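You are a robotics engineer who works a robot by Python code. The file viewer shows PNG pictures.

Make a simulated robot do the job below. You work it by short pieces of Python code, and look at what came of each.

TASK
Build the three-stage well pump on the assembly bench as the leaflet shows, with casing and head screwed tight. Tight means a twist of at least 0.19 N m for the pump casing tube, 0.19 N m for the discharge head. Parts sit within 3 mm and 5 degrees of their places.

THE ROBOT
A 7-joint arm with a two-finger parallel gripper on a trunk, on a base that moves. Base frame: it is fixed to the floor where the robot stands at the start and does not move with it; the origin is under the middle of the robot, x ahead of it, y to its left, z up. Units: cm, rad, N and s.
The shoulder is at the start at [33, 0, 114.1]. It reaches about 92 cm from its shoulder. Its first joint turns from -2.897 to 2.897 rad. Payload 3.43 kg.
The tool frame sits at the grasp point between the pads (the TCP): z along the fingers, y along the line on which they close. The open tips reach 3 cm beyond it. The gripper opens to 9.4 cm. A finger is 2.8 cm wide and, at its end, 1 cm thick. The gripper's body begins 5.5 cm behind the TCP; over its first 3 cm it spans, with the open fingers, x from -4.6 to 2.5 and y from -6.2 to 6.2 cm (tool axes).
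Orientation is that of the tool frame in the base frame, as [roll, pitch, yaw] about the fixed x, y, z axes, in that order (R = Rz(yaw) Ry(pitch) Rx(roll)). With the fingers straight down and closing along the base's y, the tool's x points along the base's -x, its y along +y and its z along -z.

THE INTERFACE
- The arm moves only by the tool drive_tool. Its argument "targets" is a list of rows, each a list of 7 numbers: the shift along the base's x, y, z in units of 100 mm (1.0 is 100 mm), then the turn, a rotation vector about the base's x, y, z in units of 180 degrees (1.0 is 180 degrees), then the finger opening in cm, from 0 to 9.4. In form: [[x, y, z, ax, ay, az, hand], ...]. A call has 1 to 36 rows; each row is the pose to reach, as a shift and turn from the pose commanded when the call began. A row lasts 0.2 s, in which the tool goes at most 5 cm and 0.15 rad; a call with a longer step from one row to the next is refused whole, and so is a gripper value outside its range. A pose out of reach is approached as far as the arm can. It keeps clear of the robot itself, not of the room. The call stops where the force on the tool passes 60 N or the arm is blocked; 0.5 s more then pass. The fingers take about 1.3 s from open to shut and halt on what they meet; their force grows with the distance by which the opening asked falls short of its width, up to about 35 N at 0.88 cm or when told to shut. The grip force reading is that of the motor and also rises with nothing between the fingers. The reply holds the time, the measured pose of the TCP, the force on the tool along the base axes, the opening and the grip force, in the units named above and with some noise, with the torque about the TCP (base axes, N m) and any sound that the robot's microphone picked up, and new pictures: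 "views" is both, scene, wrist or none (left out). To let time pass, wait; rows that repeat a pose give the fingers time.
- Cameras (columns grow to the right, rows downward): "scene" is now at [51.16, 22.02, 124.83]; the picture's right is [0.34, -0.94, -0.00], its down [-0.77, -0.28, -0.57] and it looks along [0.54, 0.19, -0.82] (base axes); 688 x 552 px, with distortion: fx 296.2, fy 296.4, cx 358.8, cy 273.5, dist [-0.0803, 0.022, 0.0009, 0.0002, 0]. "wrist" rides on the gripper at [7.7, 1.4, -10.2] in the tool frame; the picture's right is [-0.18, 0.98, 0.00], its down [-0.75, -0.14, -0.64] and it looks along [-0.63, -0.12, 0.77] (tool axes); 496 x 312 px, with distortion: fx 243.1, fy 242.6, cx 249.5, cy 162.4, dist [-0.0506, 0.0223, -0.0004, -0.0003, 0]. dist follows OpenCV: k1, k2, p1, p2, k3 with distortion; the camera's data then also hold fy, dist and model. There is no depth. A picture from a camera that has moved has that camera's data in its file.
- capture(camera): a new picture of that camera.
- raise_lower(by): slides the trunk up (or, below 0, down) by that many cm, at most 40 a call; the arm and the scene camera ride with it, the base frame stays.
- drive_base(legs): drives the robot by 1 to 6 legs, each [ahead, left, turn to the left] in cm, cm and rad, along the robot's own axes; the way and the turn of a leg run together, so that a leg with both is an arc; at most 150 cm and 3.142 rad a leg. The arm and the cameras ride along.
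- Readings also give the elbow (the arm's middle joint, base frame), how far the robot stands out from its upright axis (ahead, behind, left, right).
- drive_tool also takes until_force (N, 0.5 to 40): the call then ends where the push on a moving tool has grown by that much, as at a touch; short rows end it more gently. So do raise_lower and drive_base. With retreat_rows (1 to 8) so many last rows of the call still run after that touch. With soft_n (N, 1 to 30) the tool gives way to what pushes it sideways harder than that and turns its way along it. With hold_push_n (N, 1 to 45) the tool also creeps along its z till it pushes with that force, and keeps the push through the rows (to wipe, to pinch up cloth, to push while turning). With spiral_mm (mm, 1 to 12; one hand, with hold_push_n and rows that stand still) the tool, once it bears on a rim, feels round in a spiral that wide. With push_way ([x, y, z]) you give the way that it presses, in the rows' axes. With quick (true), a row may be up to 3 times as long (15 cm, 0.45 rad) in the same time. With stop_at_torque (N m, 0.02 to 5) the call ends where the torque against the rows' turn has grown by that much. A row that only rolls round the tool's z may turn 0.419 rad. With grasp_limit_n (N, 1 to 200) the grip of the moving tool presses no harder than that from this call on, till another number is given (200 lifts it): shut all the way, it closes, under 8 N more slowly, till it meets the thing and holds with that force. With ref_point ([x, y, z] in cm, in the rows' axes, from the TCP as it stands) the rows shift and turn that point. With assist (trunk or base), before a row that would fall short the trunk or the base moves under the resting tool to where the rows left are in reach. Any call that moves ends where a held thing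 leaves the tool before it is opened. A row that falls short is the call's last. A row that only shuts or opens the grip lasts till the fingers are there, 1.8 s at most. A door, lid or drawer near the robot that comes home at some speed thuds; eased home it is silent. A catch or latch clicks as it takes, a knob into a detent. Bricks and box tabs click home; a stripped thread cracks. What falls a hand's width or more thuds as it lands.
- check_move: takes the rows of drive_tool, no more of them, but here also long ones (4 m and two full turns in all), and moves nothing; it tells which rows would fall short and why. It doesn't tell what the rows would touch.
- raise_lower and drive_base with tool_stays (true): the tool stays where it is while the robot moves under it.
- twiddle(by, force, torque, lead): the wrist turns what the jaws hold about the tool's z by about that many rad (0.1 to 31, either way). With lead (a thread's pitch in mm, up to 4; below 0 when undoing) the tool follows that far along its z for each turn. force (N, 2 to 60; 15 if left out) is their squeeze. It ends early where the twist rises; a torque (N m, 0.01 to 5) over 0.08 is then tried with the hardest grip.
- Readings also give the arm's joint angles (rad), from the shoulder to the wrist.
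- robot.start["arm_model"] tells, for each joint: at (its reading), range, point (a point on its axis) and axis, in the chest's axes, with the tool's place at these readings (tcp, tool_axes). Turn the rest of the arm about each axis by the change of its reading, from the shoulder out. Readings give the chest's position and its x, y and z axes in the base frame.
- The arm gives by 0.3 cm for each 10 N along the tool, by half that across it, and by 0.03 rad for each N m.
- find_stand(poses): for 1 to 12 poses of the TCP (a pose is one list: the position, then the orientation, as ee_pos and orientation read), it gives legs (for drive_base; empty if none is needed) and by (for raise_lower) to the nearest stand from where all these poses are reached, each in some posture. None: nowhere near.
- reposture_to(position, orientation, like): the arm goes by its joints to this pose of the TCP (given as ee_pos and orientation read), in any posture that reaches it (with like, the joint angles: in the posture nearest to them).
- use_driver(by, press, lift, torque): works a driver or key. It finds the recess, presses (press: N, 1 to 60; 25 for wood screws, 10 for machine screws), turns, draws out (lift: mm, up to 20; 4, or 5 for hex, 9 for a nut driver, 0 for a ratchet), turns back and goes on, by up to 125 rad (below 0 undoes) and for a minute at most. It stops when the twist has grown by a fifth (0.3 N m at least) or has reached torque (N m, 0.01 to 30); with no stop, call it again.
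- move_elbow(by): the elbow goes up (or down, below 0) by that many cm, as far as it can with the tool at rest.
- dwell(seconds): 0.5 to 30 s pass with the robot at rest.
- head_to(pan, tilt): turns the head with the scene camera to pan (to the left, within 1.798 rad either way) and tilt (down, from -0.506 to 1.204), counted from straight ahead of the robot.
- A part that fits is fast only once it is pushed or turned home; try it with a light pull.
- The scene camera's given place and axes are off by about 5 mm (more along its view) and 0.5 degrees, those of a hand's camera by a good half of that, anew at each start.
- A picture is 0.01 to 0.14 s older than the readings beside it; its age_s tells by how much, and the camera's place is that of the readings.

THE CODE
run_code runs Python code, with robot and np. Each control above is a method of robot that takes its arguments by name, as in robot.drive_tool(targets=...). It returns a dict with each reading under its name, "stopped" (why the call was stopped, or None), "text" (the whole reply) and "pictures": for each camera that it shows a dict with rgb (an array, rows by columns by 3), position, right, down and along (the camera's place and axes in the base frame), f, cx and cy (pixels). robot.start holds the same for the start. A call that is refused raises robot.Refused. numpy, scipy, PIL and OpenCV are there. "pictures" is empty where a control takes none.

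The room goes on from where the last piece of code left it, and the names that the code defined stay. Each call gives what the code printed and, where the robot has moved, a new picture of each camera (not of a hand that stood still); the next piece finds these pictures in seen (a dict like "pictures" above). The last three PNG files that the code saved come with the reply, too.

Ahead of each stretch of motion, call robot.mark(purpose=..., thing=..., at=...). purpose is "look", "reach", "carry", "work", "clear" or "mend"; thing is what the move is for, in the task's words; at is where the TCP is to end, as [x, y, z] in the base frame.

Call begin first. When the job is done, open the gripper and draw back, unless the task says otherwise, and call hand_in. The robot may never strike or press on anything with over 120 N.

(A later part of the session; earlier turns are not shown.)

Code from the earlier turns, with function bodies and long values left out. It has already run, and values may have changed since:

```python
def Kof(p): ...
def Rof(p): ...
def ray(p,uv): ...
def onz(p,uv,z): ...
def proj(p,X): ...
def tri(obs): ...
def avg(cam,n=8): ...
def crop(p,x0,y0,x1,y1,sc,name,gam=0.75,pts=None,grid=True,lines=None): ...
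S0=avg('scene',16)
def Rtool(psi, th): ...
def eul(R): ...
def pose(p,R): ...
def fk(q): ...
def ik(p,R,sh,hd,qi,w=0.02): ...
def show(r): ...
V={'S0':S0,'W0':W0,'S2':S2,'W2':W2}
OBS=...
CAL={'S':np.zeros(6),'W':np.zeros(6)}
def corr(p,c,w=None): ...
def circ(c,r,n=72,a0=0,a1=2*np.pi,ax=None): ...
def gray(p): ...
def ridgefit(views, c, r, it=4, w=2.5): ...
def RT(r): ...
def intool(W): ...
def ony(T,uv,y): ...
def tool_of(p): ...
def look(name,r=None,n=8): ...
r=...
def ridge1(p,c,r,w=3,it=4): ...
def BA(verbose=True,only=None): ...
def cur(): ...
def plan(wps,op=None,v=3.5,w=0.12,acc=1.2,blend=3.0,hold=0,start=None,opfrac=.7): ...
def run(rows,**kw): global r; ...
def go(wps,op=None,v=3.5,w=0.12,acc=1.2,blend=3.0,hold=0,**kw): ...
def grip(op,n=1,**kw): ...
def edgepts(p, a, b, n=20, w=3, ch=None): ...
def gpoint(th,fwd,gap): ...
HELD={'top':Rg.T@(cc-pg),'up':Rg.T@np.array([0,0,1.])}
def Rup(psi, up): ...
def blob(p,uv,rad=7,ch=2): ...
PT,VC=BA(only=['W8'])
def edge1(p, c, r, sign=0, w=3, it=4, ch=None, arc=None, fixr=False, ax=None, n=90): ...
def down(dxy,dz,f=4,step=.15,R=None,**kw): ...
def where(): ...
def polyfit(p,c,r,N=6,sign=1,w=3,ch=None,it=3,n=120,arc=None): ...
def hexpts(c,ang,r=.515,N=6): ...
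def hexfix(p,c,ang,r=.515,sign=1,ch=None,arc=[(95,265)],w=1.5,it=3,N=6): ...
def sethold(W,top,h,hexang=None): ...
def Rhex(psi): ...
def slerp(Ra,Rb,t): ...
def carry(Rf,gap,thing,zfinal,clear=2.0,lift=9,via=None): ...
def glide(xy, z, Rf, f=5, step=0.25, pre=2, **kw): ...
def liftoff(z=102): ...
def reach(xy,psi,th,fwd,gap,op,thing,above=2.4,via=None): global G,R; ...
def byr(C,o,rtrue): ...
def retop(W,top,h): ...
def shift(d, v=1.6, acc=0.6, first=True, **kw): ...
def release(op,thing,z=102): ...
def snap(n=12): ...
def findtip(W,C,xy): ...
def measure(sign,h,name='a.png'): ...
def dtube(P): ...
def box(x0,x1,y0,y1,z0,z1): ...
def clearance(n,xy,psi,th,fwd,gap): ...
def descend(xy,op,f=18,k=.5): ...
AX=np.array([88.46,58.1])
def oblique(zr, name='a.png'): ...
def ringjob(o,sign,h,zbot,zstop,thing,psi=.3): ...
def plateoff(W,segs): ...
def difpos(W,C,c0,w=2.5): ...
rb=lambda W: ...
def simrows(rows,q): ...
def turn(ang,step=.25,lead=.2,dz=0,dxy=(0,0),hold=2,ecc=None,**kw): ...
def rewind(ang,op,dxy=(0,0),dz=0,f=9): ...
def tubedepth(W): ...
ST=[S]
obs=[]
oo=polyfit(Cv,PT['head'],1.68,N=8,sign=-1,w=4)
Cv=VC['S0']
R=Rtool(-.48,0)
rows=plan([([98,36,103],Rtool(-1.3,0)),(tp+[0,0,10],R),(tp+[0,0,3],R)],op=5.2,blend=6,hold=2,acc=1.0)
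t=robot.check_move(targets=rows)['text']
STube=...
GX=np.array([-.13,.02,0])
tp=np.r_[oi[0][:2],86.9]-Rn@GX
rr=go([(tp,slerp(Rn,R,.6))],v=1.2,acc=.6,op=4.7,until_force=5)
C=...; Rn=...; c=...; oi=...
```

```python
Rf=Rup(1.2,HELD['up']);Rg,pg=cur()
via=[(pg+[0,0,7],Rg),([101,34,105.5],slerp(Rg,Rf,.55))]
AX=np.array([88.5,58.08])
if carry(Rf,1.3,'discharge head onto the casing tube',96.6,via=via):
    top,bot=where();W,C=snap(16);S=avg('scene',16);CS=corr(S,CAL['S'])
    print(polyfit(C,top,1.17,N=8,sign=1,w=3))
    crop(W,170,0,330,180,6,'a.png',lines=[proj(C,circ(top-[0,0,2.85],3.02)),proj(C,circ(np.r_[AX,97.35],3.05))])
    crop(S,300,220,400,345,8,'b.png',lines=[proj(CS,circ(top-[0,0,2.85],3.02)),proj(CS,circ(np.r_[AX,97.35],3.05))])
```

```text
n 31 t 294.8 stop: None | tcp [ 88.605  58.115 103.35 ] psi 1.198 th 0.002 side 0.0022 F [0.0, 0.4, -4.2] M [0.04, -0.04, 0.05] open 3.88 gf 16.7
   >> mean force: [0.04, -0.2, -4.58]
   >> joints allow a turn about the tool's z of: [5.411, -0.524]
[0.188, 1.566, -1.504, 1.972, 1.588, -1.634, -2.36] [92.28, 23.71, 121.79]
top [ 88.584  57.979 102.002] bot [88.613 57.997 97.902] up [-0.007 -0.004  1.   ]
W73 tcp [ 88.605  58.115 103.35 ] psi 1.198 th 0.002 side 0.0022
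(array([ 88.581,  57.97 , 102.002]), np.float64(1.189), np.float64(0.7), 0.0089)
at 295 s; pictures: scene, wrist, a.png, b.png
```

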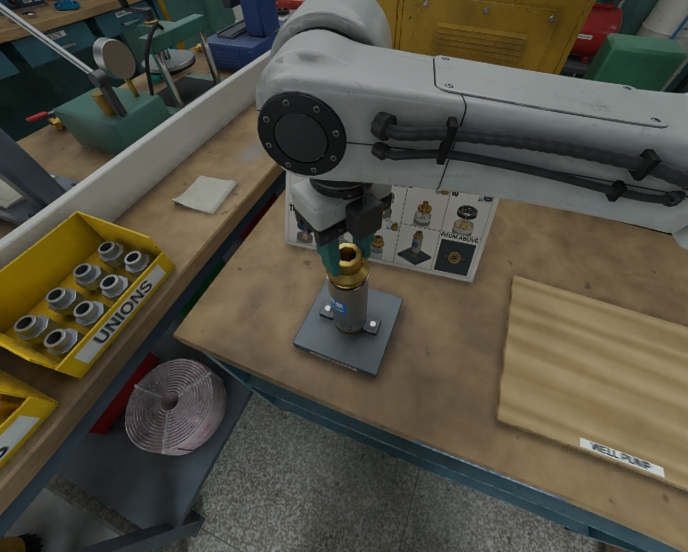

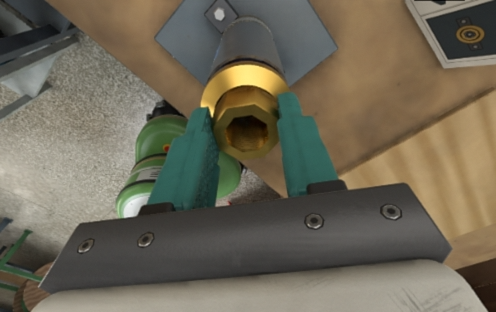

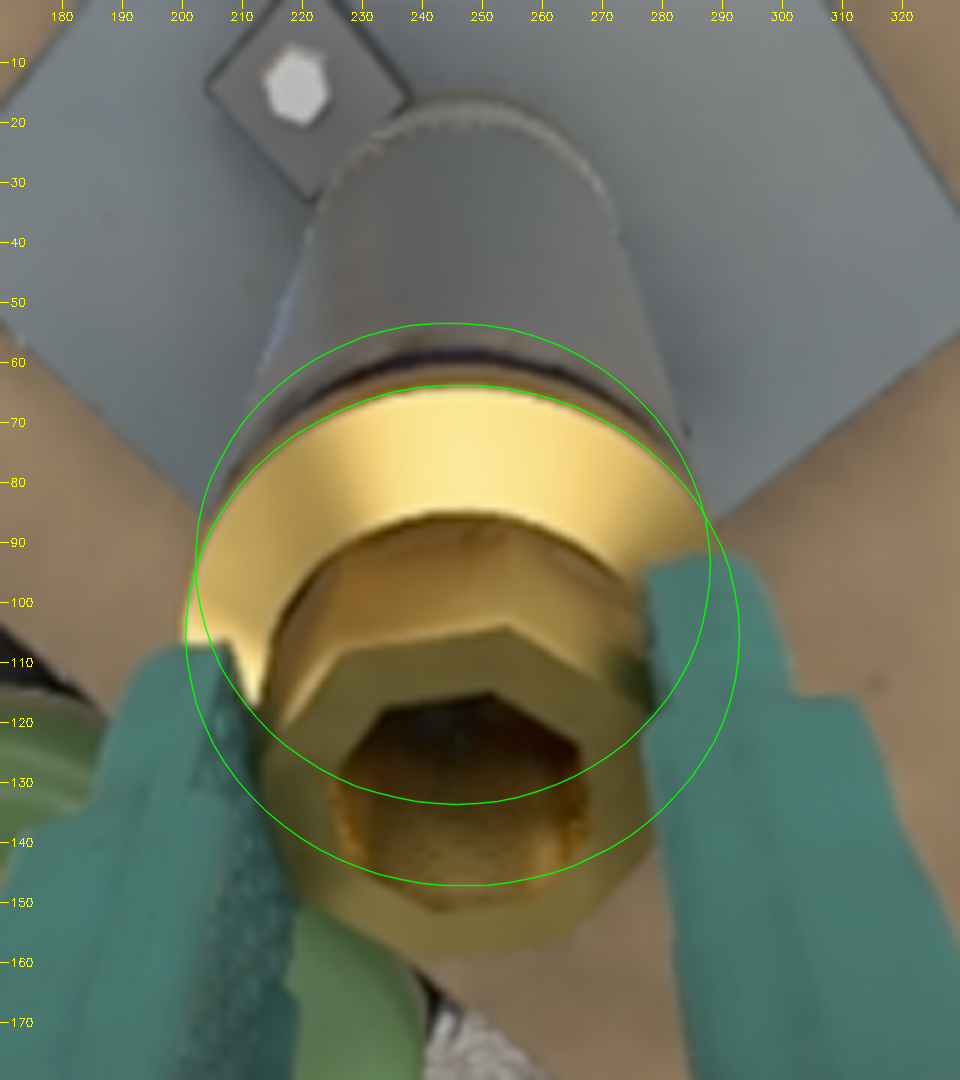

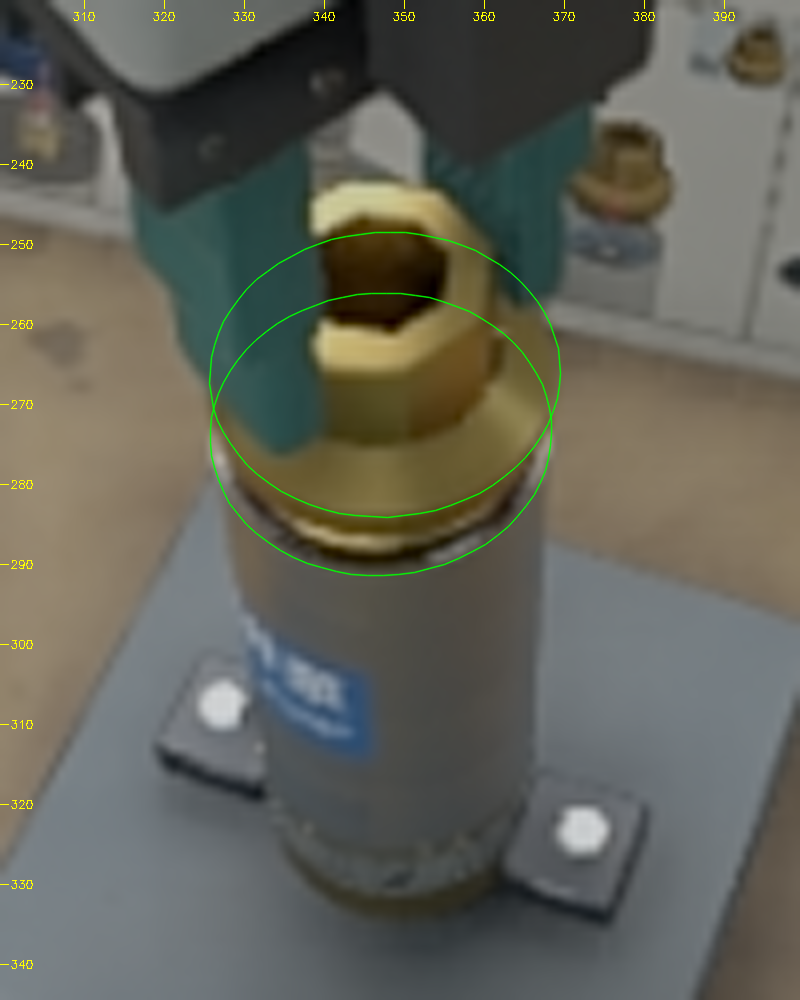

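```python
ti=edge1(C,np.r_[88.55,58.02,97.35],2.77,1,arc=[(215,325)],fixr=True,w=2);print('tube in',ti)
hc=edge1(C,top-[0,0,2.85],3.02,-1,arc=[(185,335)],fixr=True,w=2);print('cone',hc,edge1(C,top-[0,0,2.85],3.02,-1,arc=[(180,335)],w=2))
tbm=edge1(C,np.r_[88.55,58.02,85.85],3.05,1,arc=[(200,340)],fixr=True,w=2);print('tube foot',tbm)
print('bolt',onz(C,blob(W,(219,14),9)[0],84.0))
for v,uv in(('W64',(226.5,6.5)),('W65',(216,21))): Cv=corr(V[v],CAL['W']);print(v,onz(Cv,blob(V[v],uv,9)[0],84.0))
db=np.mean([np.array(blob(S,OBS[n]['S2'],5)[0])-blob(STube,OBS[n]['S2'],5)[0] for n in('boltL','boltR')],0)
CT=corr(STube,CAL['S']);rt=ridge1(CT,np.r_[AX,97.35],2.92);uvT=proj(CT,rt[0])[0]+db;print('S tube',rt,onz(CS,uvT,97.35))
so=polyfit(CS,top,1.17,N=8,sign=1,w=2.5,arc=[(-120,120)]);print('S head',so,top)
print('S cone',edge1(CS,top-[0,0,2.85],3.02,-1,arc=[(40,140)],fixr=True,w=1.5))
crop(W,195,35,300,115,11,'a.png',lines=[proj(C,circ(*ti[:2])),proj(C,circ(*hc[:2]))])
```

```text
tube in (array([88.615, 58.057, 97.35 ]), np.float64(2.77), 0.016622653664468023)
cone (array([88.561, 57.95 , 99.152]), np.float64(3.02), 0.006046073783145367) (array([88.551, 57.922, 99.152]), np.float64(3.044362098737766), 0.003192286888610507)
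tube foot (array([88.591, 58.097, 85.85 ]), np.float64(3.05), 0.021062773563451653)
bolt [[87.847 62.429 84.   ]]
W64 [[87.753 62.541 84.   ]]
W65 [[87.884 62.627 84.   ]]
S tube (array([88.573, 58.122, 97.35 ]), np.float64(2.9313003946168057)) [[88.563 58.115 97.35 ]]
S head (array([ 88.439,  57.97 , 102.002]), np.float64(1.167), np.float64(1.0), 0.0085) [ 88.584  57.979 102.002]
S cone (array([88.547, 58.052, 99.152]), np.float64(3.02), 0.026752737809893956)
at 295 s; pictures: a.png
```

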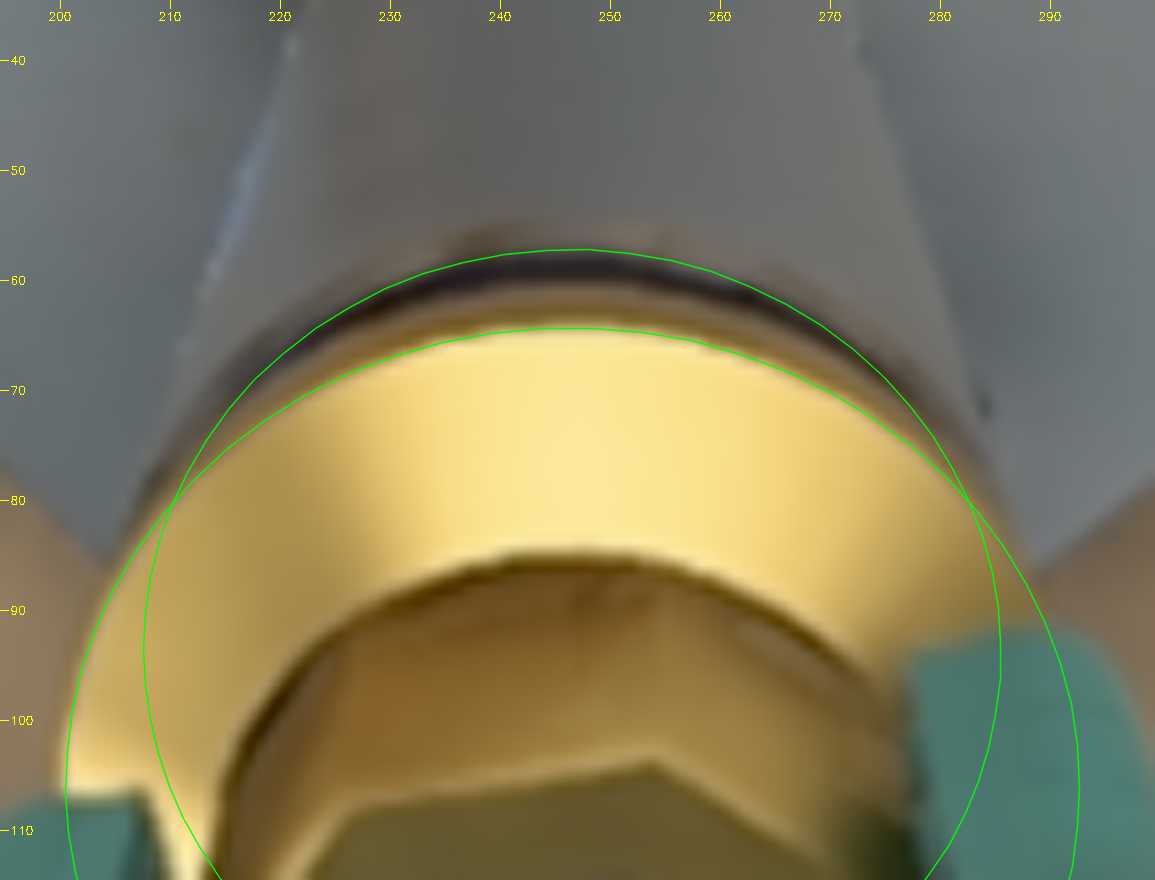

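```python
down([.04,.10],1.45,f=7,step=.15)
top,bot=where();W,C=snap(16);S=avg('scene',16);CS=corr(S,CAL['S'])
print(polyfit(C,top,1.17,N=8,sign=1,w=3),edge1(C,top-[0,0,2.85],3.02,-1,arc=[(185,335)],fixr=True,w=2))
print('tube foot',edge1(C,np.r_[top[:2],85.85],3.05,1,arc=[(200,340)],fixr=True,w=2),'bolt',onz(C,blob(W,(218,15),9)[0],84.0))
crop(W,170,0,330,180,6,'a.png')
crop(S,300,220,400,345,8,'b.png')
```

```text
n 10 t 296.8 stop: stopped in row 7: the force on the tool changed by as much as was asked; the commanded pose now lies on the row's line, as far along as the tool got | tcp [ 88.676  58.272 102.979] psi 1.198 th 0.003 side 0.0012 F [-1.2, -1.1, -4.8] M [0.0, 0.07, 0.0] open 3.88 gf 16.9
   >> joints allow a turn about the tool's z of: [5.411, -0.524]
   >> stopped in row 7: the force on the tool changed by as much as was asked; the commanded pose now lies on the row's line, as far along as the tool got
top [ 88.654  58.137 101.631] bot [88.68  58.157 97.531] up [-0.006 -0.005  1.   ]
W74 tcp [ 88.676  58.272 102.979] psi 1.198 th 0.003 side 0.0012
(array([ 88.666,  58.137, 101.631]), np.float64(1.189), np.float64(1.1), 0.0091) (array([88.629, 58.11 , 98.781]), np.float64(3.02), 0.005803605530287914)
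tube foot (array([88.645, 58.166, 85.85 ]), np.float64(3.05), 0.024386598568096662) bolt [[87.857 62.529 84.   ]]
at 297 s; pictures: scene, wrist, a.png, b.png
```

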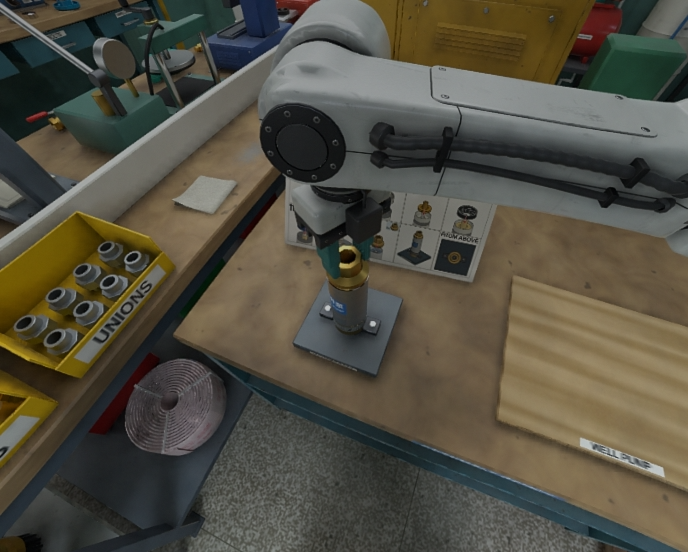

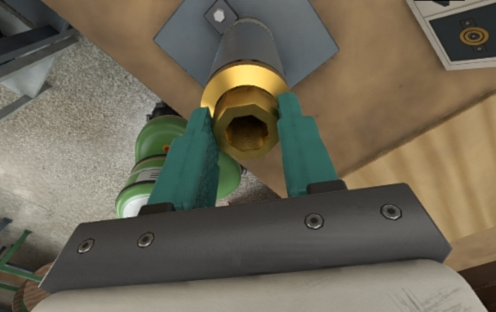

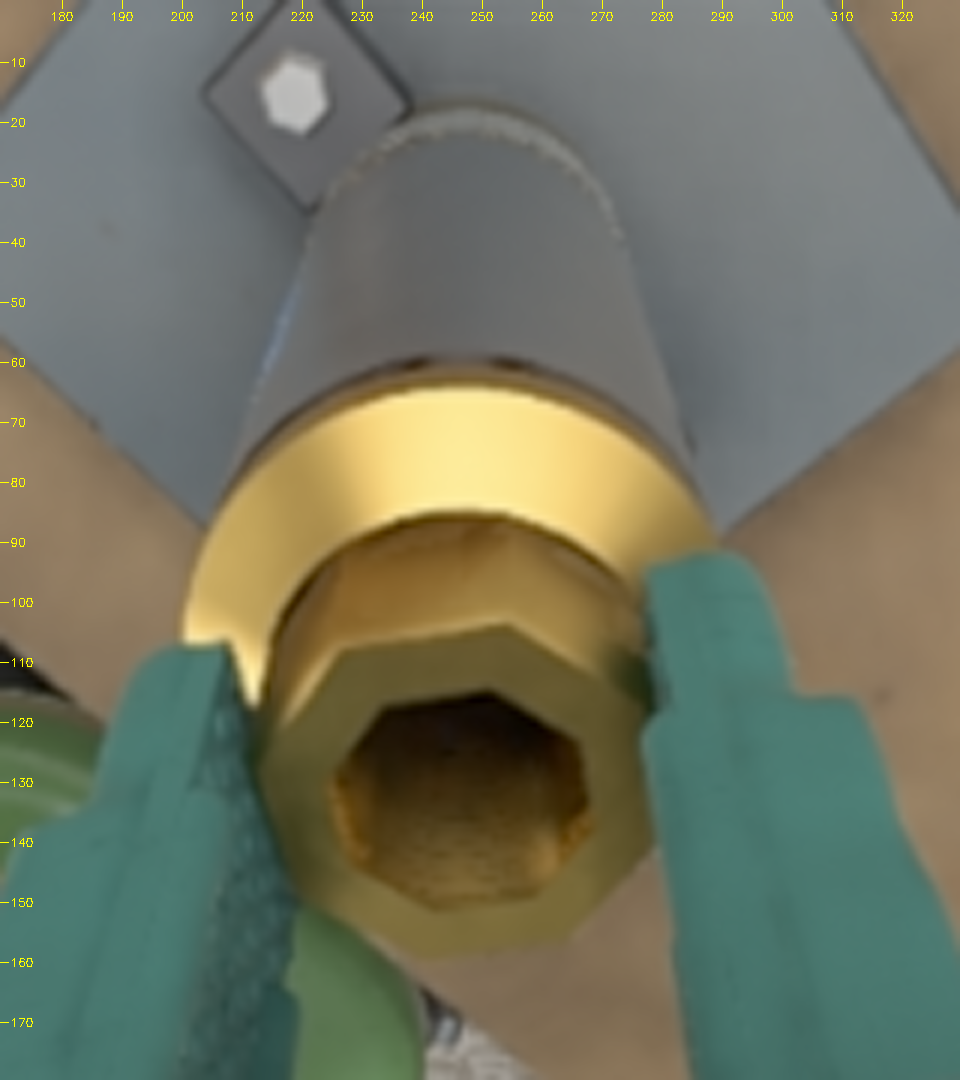

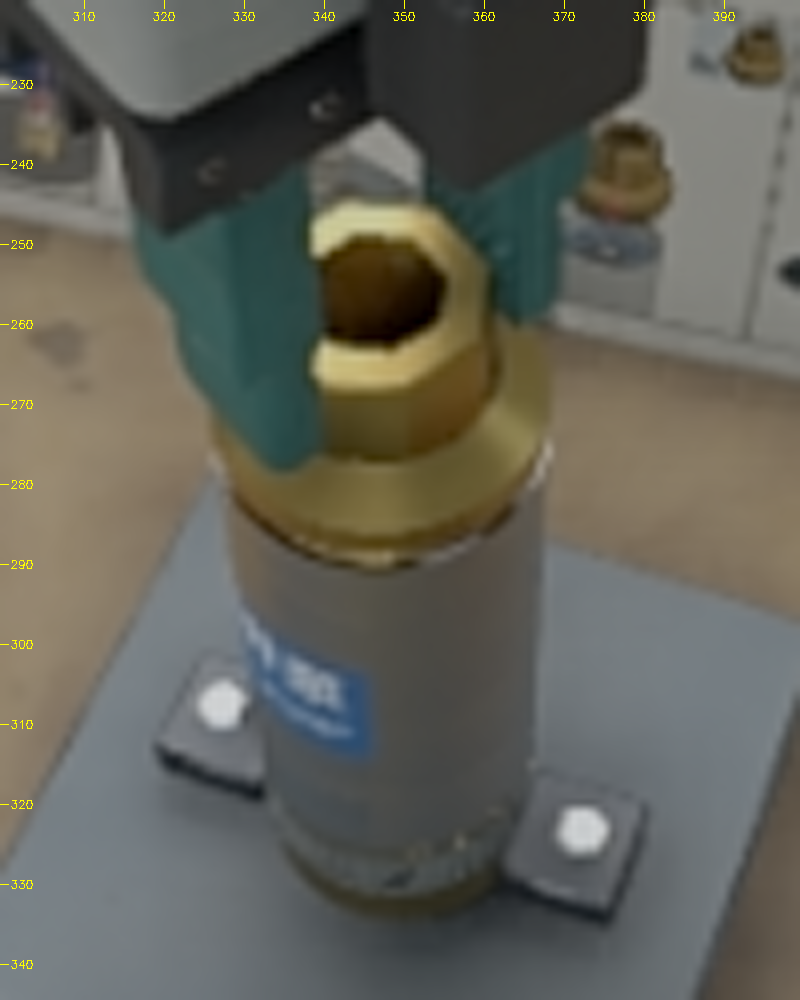

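```python
def sil(W,C,c,r,zs,w=2.5,ch=None):
    # sideways place of a vertical cylinder from its two outlines
    d=c[:2]-C['position'][:2];D=np.linalg.norm(d);d/=D;l=np.array([-d[1],d[0]]);out=[]
    for s in(1,-1):
        t=c[:2]-d*r*r/D+s*l*r*np.sqrt(1-(r/D)**2);a,b=proj(C,[np.r_[t,zs[0]],np.r_[t,zs[1]]])
        e=edgepts(W,a,b,ch=gray(W) if ch is None else ch,w=w);v=ray(C,e);out.append(np.median(np.arctan2(v[:,:2]@l,v[:,:2]@d)))
    return (D*.5*(out[0]+out[1])).round(3),(D*np.sin(.5*(out[0]-out[1]))).round(3),l
c=np.array([88.63,58.12,0])
for zs in((86.5,89),(89,92),(94,97)):print('W tube',zs,sil(W,C,c,3.05,zs))
for arc in([(185,335)],[(200,340)],[(215,325)]):print('W cone',edge1(C,top-[0,0,2.85],3.02,-1,arc=arc,w=2))
print('W neck',edge1(C,top-[0,0,2.15],2.05,1,arc=[(200,320)],w=2))
db=np.mean([np.array(blob(S,OBS[n]['S2'],5)[0])-blob(STube,OBS[n]['S2'],5)[0] for n in('boltL','boltR')],0)
ct=onz(CS,proj(CT,rt[0])[0]+db,97.35)[0];print('S tube',ct)
so=polyfit(CS,top-[.1,.1,0],1.17,N=8,sign=1,w=2.5,arc=[(-120,120)]);print('S head',so,top)
print('S cone',edge1(CS,top-[0,0,2.85],3.02,-1,arc=[(40,140)],fixr=True,w=1.5))
crop(S,318,238,376,300,18,'a.png',lines=[proj(CS,circ(ct,3.05))])
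crop(W,195,35,300,115,11,'b.png')
```

```text
W tube (86.5, 89) (np.float64(-0.012), np.float64(3.033), array([ 0.839, -0.544]))
W tube (89, 92) (np.float64(-0.004), np.float64(3.02), array([ 0.839, -0.544]))
W tube (94, 97) (np.float64(0.025), np.float64(2.96), array([ 0.839, -0.544]))
W cone (array([88.62 , 58.09 , 98.781]), np.float64(3.0375580638985338), 0.003045724660244886)
W cone (array([88.621, 58.094, 98.781]), np.float64(3.033684841575506), 0.005759613470906366)
W cone (array([88.619, 58.09 , 98.781]), np.float64(3.0377992353082353), 0.0031651540376465004)
W neck (array([88.618, 58.081, 99.481]), np.float64(2.1101506053493755), 0.0031595309656937687)
S tube [88.564 58.118 97.35 ]
S head (array([ 88.314,  57.967, 101.631]), np.float64(1.179), np.float64(43.4), 0.0133) [ 88.654  58.137 101.631]
S cone (array([88.438, 58.055, 98.781]), np.float64(3.02), 0.024820021571949402)
at 297 s; pictures: a.png, b.png
```

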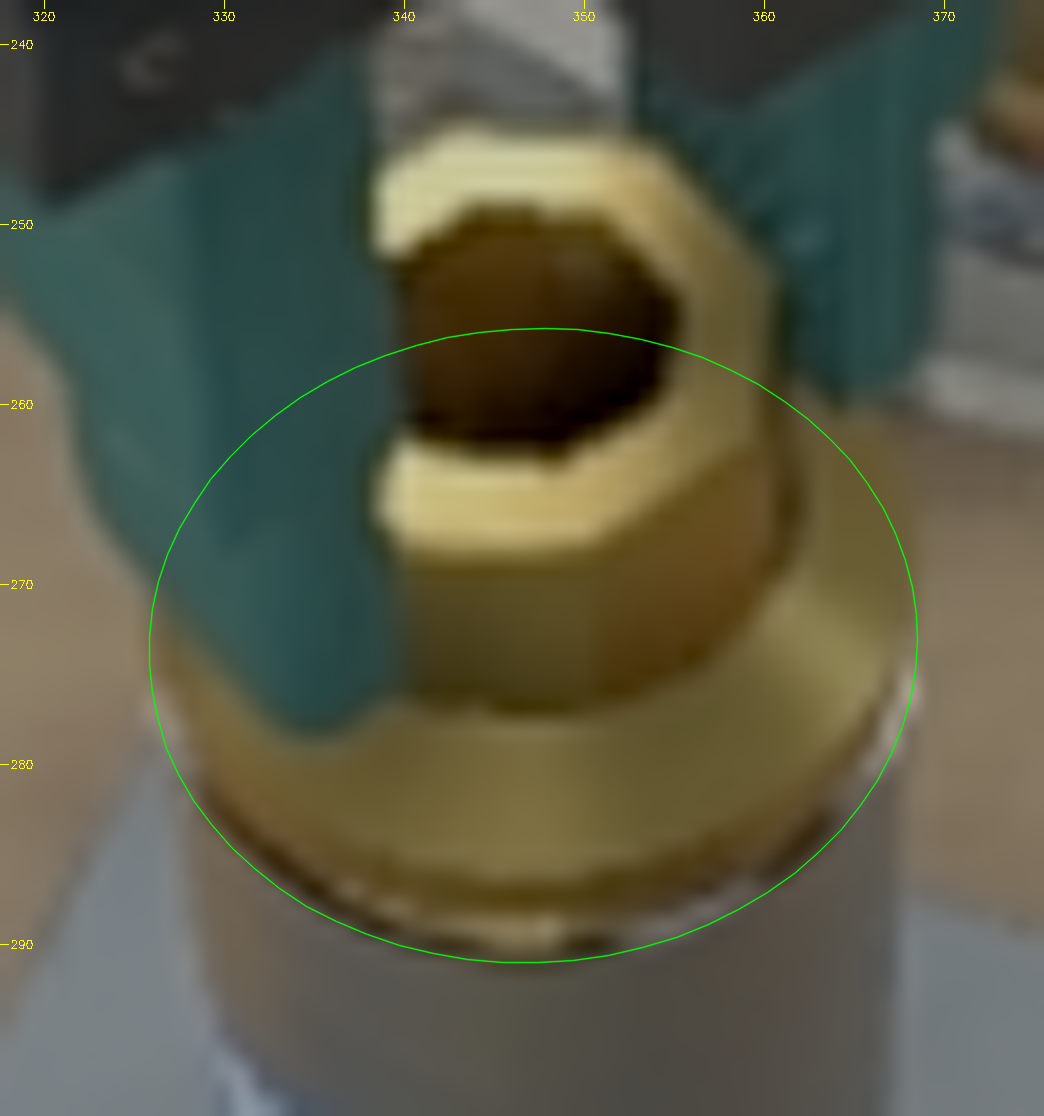

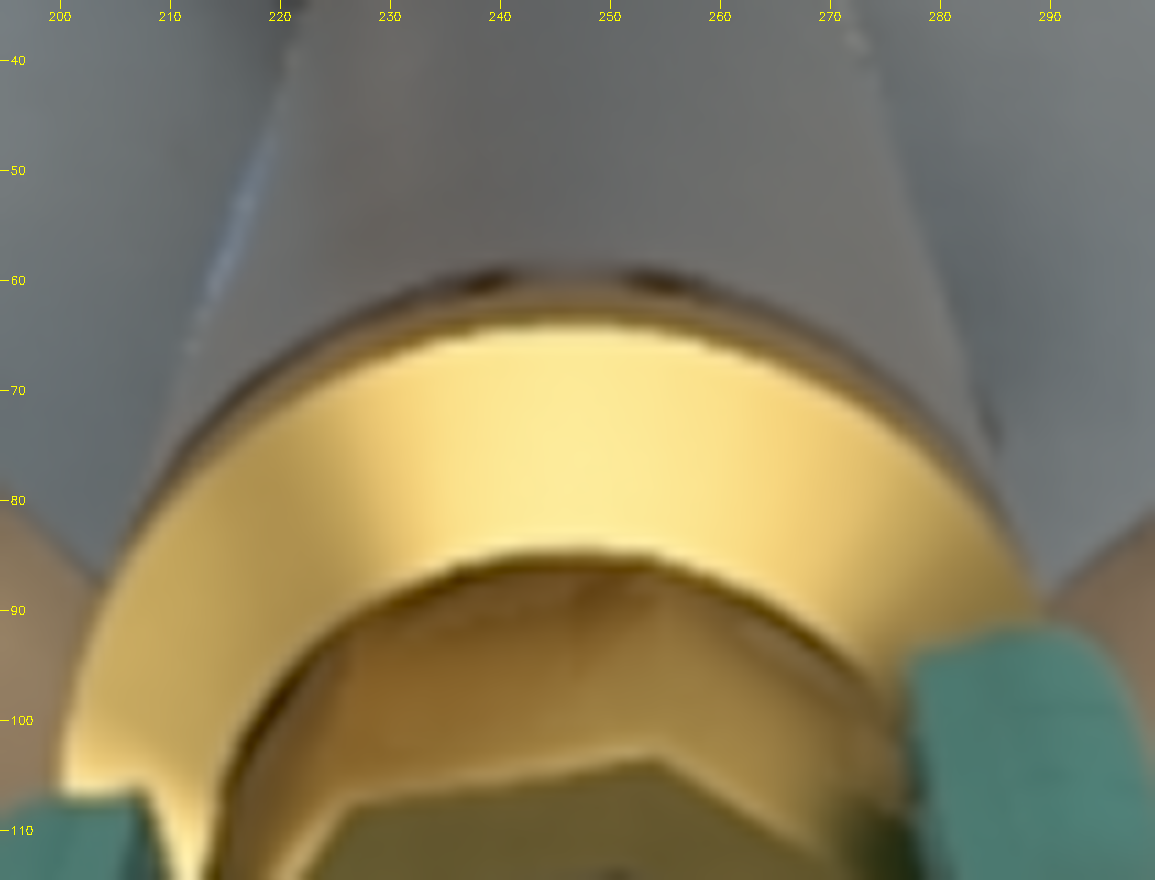

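```python
robot.mark(purpose='work',thing='discharge head, set into the tube',at=(cur()[1]-[0,0,.5]).tolist())
run([[0,0,0,0,0,0,0]]*3,hold_push_n=8,spiral_mm=2)
top,bot=where();W,C=snap(16);S=avg('scene',16);CS=corr(S,CAL['S'])
def headz(S):
    CS=corr(S,CAL['S']);db=np.mean([np.array(blob(S,OBS[n]['S2'],5)[0])-blob(STube,OBS[n]['S2'],5)[0] for n in('boltL','boltR')],0)
    ct=onz(CS,proj(CT,rt[0])[0]+db,97.35)[0];return CS,ct
CS,ct=headz(S)
print(polyfit(C,top,1.17,N=8,sign=1,w=3),edge1(C,top-[0,0,2.85],3.02,-1,arc=[(185,335)],fixr=True,w=2))
print('S head',polyfit(CS,top-[.2,.15,0],1.17,N=8,sign=1,w=2.5,arc=[(-120,120)]),ct)
crop(W,170,0,330,180,5,'a.png');crop(S,318,238,376,300,14,'b.png',lines=[proj(CS,circ(ct,3.05))])
```

```text
n 3 t 312.6 stop: stopped in row 3: it sank and bears again, or is held from two sides; the commanded pose is now the measured one | tcp [ 88.602  58.166 102.744] psi 1.200 th 0.005 side 0.0041 F [0.6, -1.8, -4.9] M [0.02, 0.06, -0.03] open 3.88 gf 16.8
   >> mean force: [1.28, 0.4, 3.47]
   >> joints allow a turn about the tool's z of: [5.411, -0.524]
   >> the tool went since the first touch: [-0.02, -0.01, -0.05]
   >> stopped in row 3: it sank and bears again, or is held from two sides; the commanded pose is now the measured one
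top [ 88.585  58.033 101.396] bot [88.626 58.059 97.296] up [-0.01  -0.006  1.   ]
W75 tcp [ 88.602  58.166 102.744] psi 1.200 th 0.005 side 0.0041
(array([ 88.584,  58.025, 101.396]), np.float64(1.193), np.float64(0.9), 0.0058) (array([88.561, 58.009, 98.546]), np.float64(3.02), 0.008599169437146337)
S head (array([ 88.453,  58.064, 101.396]), np.float64(1.194), np.float64(1.4), 0.0166) [88.55  58.113 97.35 ]
at 313 s; pictures: scene, wrist, a.png, b.png
```

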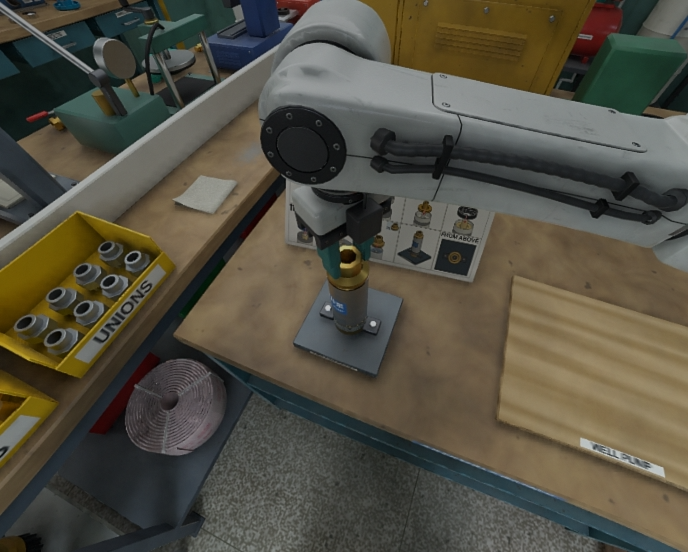

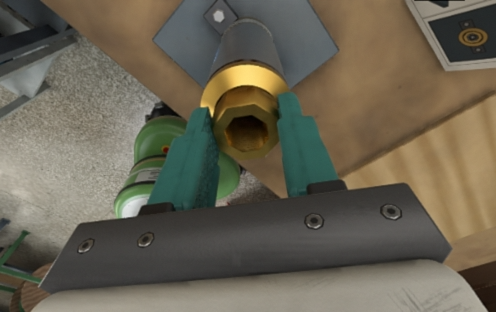

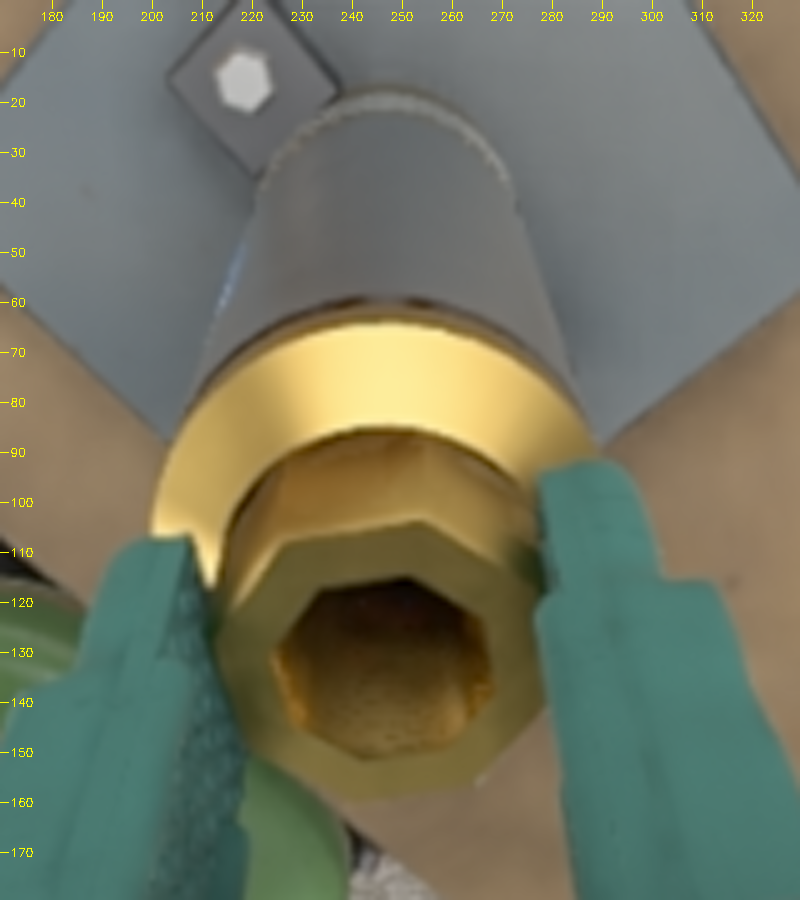

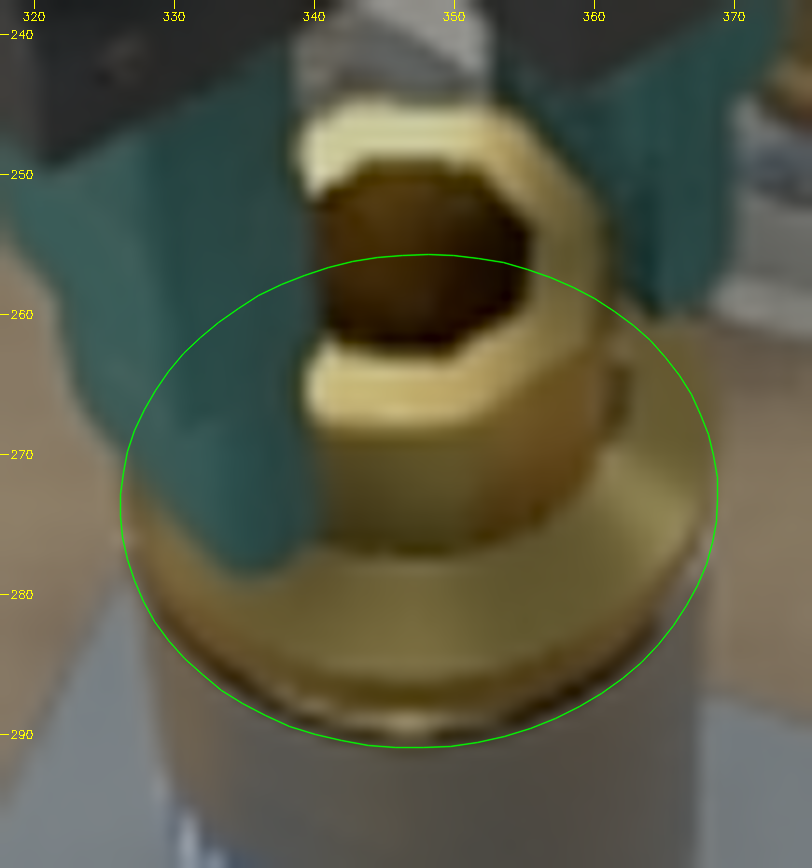

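```python
robot.mark(purpose='work',thing='discharge head, screwed on',at=(cur()[1]-[0,0,.6]).tolist())
turn(5.15,step=.25,lead=.15,dz=-.2,stop_at_torque=.14)
def headlook():
    W,C=snap(12);S=avg('scene',12);CS,ct=headz(S);ST.append(S);Rn,pn=tool_of(W);top=pn+Rn@HELD['top']
    o=polyfit(C,top,1.17,N=8,sign=1,w=3.5);print('in hand',Rn.T@(byr(C,o,1.19)-pn),o[1:],'joints',r['joint angles'],r['elbow'])
    crop(W,170,0,330,180,5,'a.png');crop(S,310,238,384,340,9,'b.png',lines=[proj(CS,circ(ct,3.05))]);return W,C,S
W,C,S=headlook()
```

```text
n 23 t 317.4 stop: None | tcp [ 88.526  58.196 102.641] psi 2.336 th 0.005 side -0.0004 F [-0.8, -1.1, 1.1] M [0.01, 0.02, 0.06] open 3.88 gf 17.6
   >> mean force: [0.11, 0.08, 0.72]
   >> joints allow a turn about the tool's z of: [0.175, -5.76]
W76 tcp [ 88.526  58.196 102.641] psi 2.336 th 0.005 side -0.0004
in hand [-0.125  0.026  1.328] (np.float64(1.192), np.float64(21.2), 0.0064) joints [0.18, 1.452, -1.436, 1.97, 1.513, -1.738, 2.779] [92.19, 24.36, 117.95]
at 317 s; pictures: scene, wrist, a.png, b.png
```

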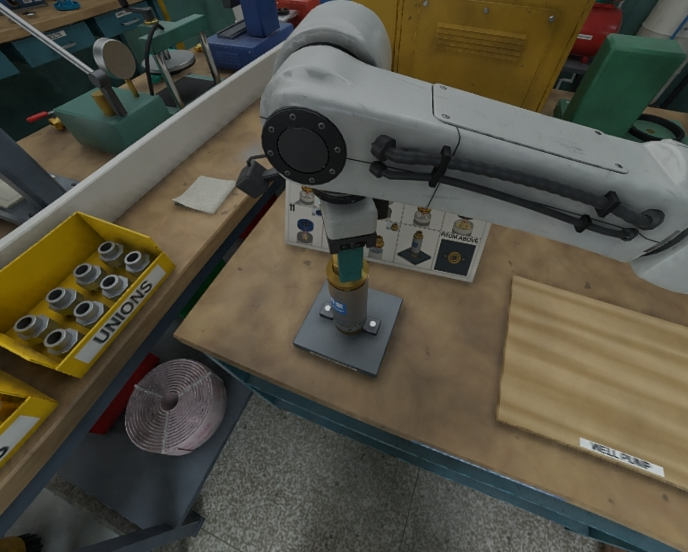

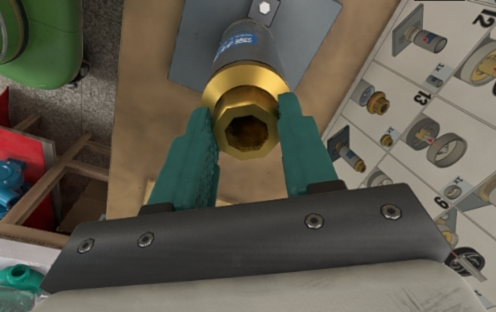

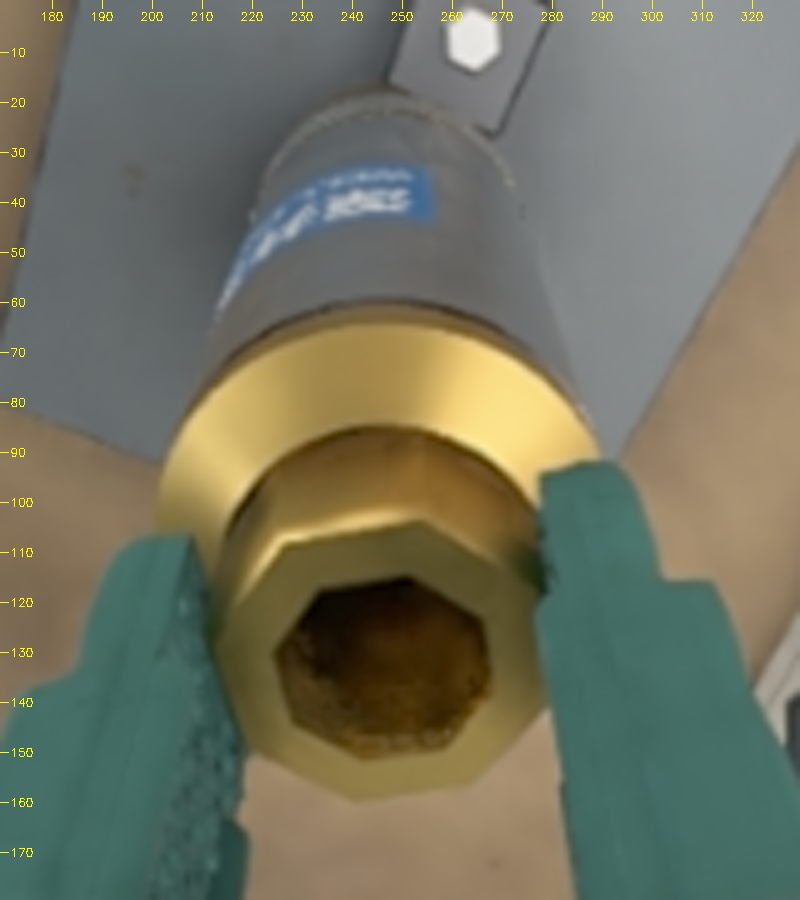

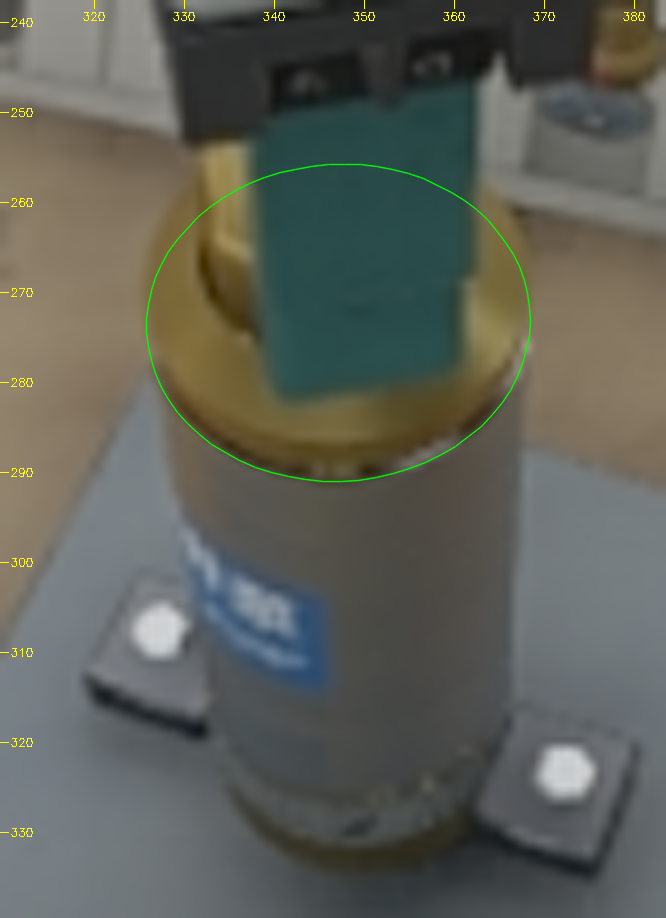

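```python
rewind(7*np.pi/4,5.4,f=14)
turn(7*np.pi/4,step=.23,lead=.15,stop_at_torque=.14)
W,C,S=headlook()
```

```text
n 19 t 323.6 stop: None | tcp [ 88.595  58.205 102.517] psi 1.551 th 0.002 side 0.0029 F [-0.9, -0.4, 1.2] M [0.0, 0.0, -0.04] open 3.89 gf 14.3
   >> joints allow a turn about the tool's z of: [5.76, -0.175]
n 26 t 328.9 stop: None | tcp [ 88.652  58.042 102.32 ] psi 2.331 th 0.000 side -0.0010 F [-0.2, -2.9, 1.3] M [-0.11, 0.18, 0.05] open 3.88 gf 14.2
   >> mean force: [0.98, -2.99, 0.81]
   >> joints allow a turn about the tool's z of: [0.175, -5.76]
W77 tcp [ 88.652  58.042 102.32 ] psi 2.331 th 0.000 side -0.0010
in hand [-0.071  0.026  1.176] (np.float64(1.208), np.float64(20.5), 0.0056) joints [0.178, 1.445, -1.438, 1.97, 1.504, -1.74, 2.784] [91.76, 24.48, 117.34]
at 329 s; pictures: scene, wrist, a.png, b.png
```

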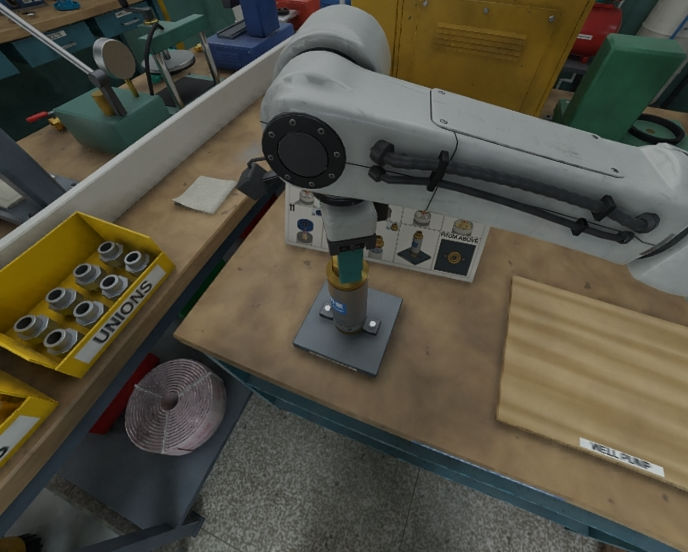

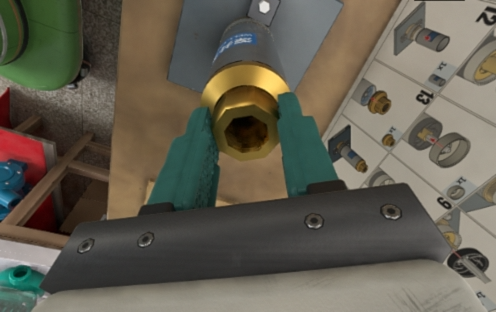

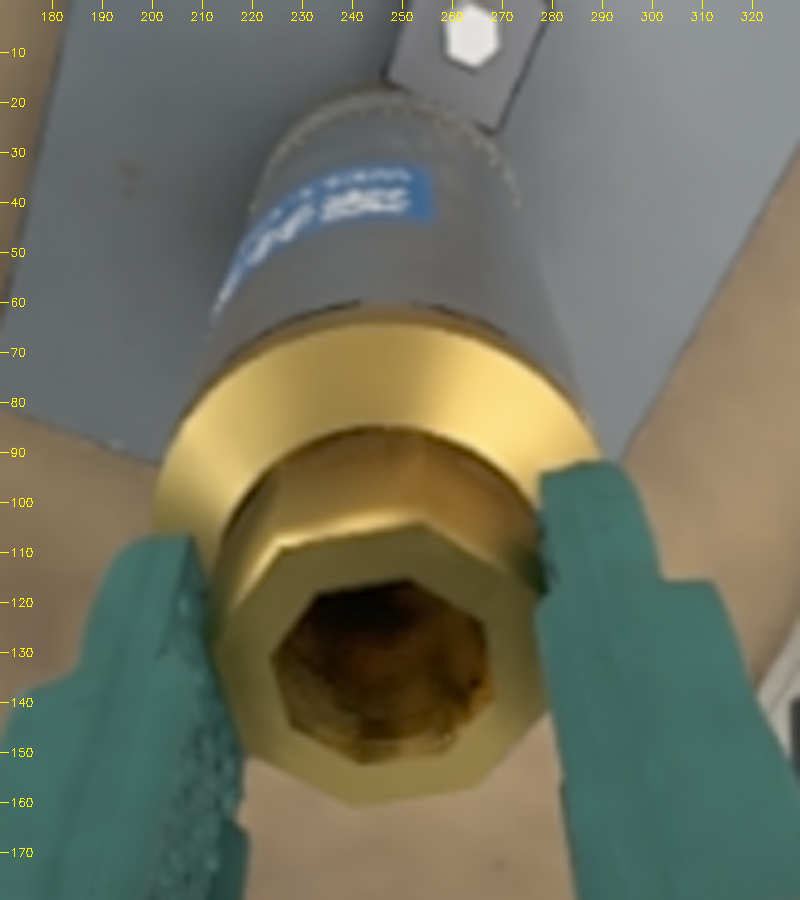

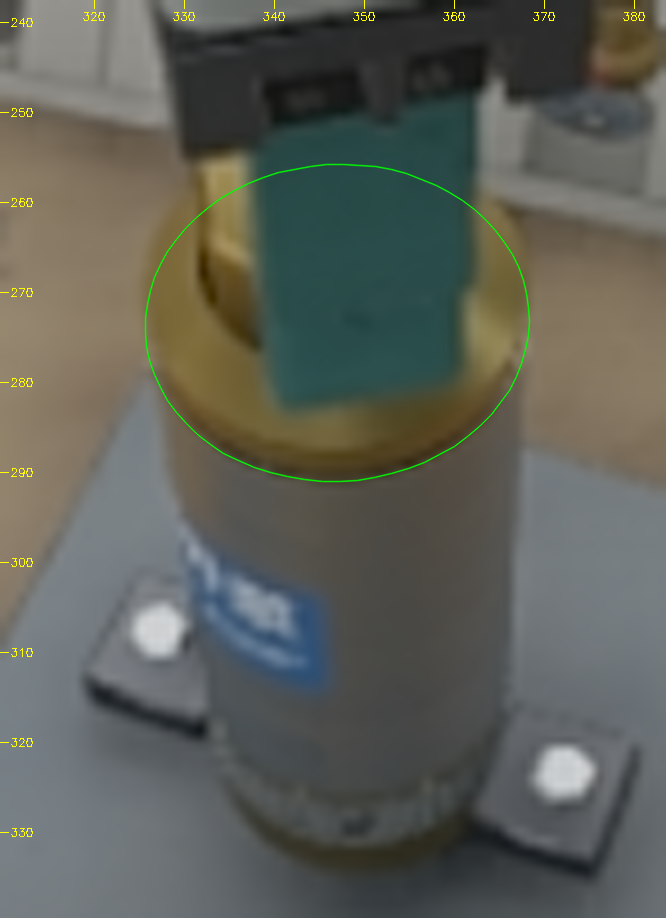

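```python
W,C,S=headlook()
```

```text
W78 tcp [ 88.652  58.042 102.32 ] psi 2.331 th 0.000 side -0.0010
in hand [-0.071  0.025  1.176] (np.float64(1.208), np.float64(20.4), 0.0064) joints [0.178, 1.445, -1.438, 1.97, 1.504, -1.74, 2.784] [91.76, 24.48, 117.34]
at 329 s; pictures: a.png, b.png
```

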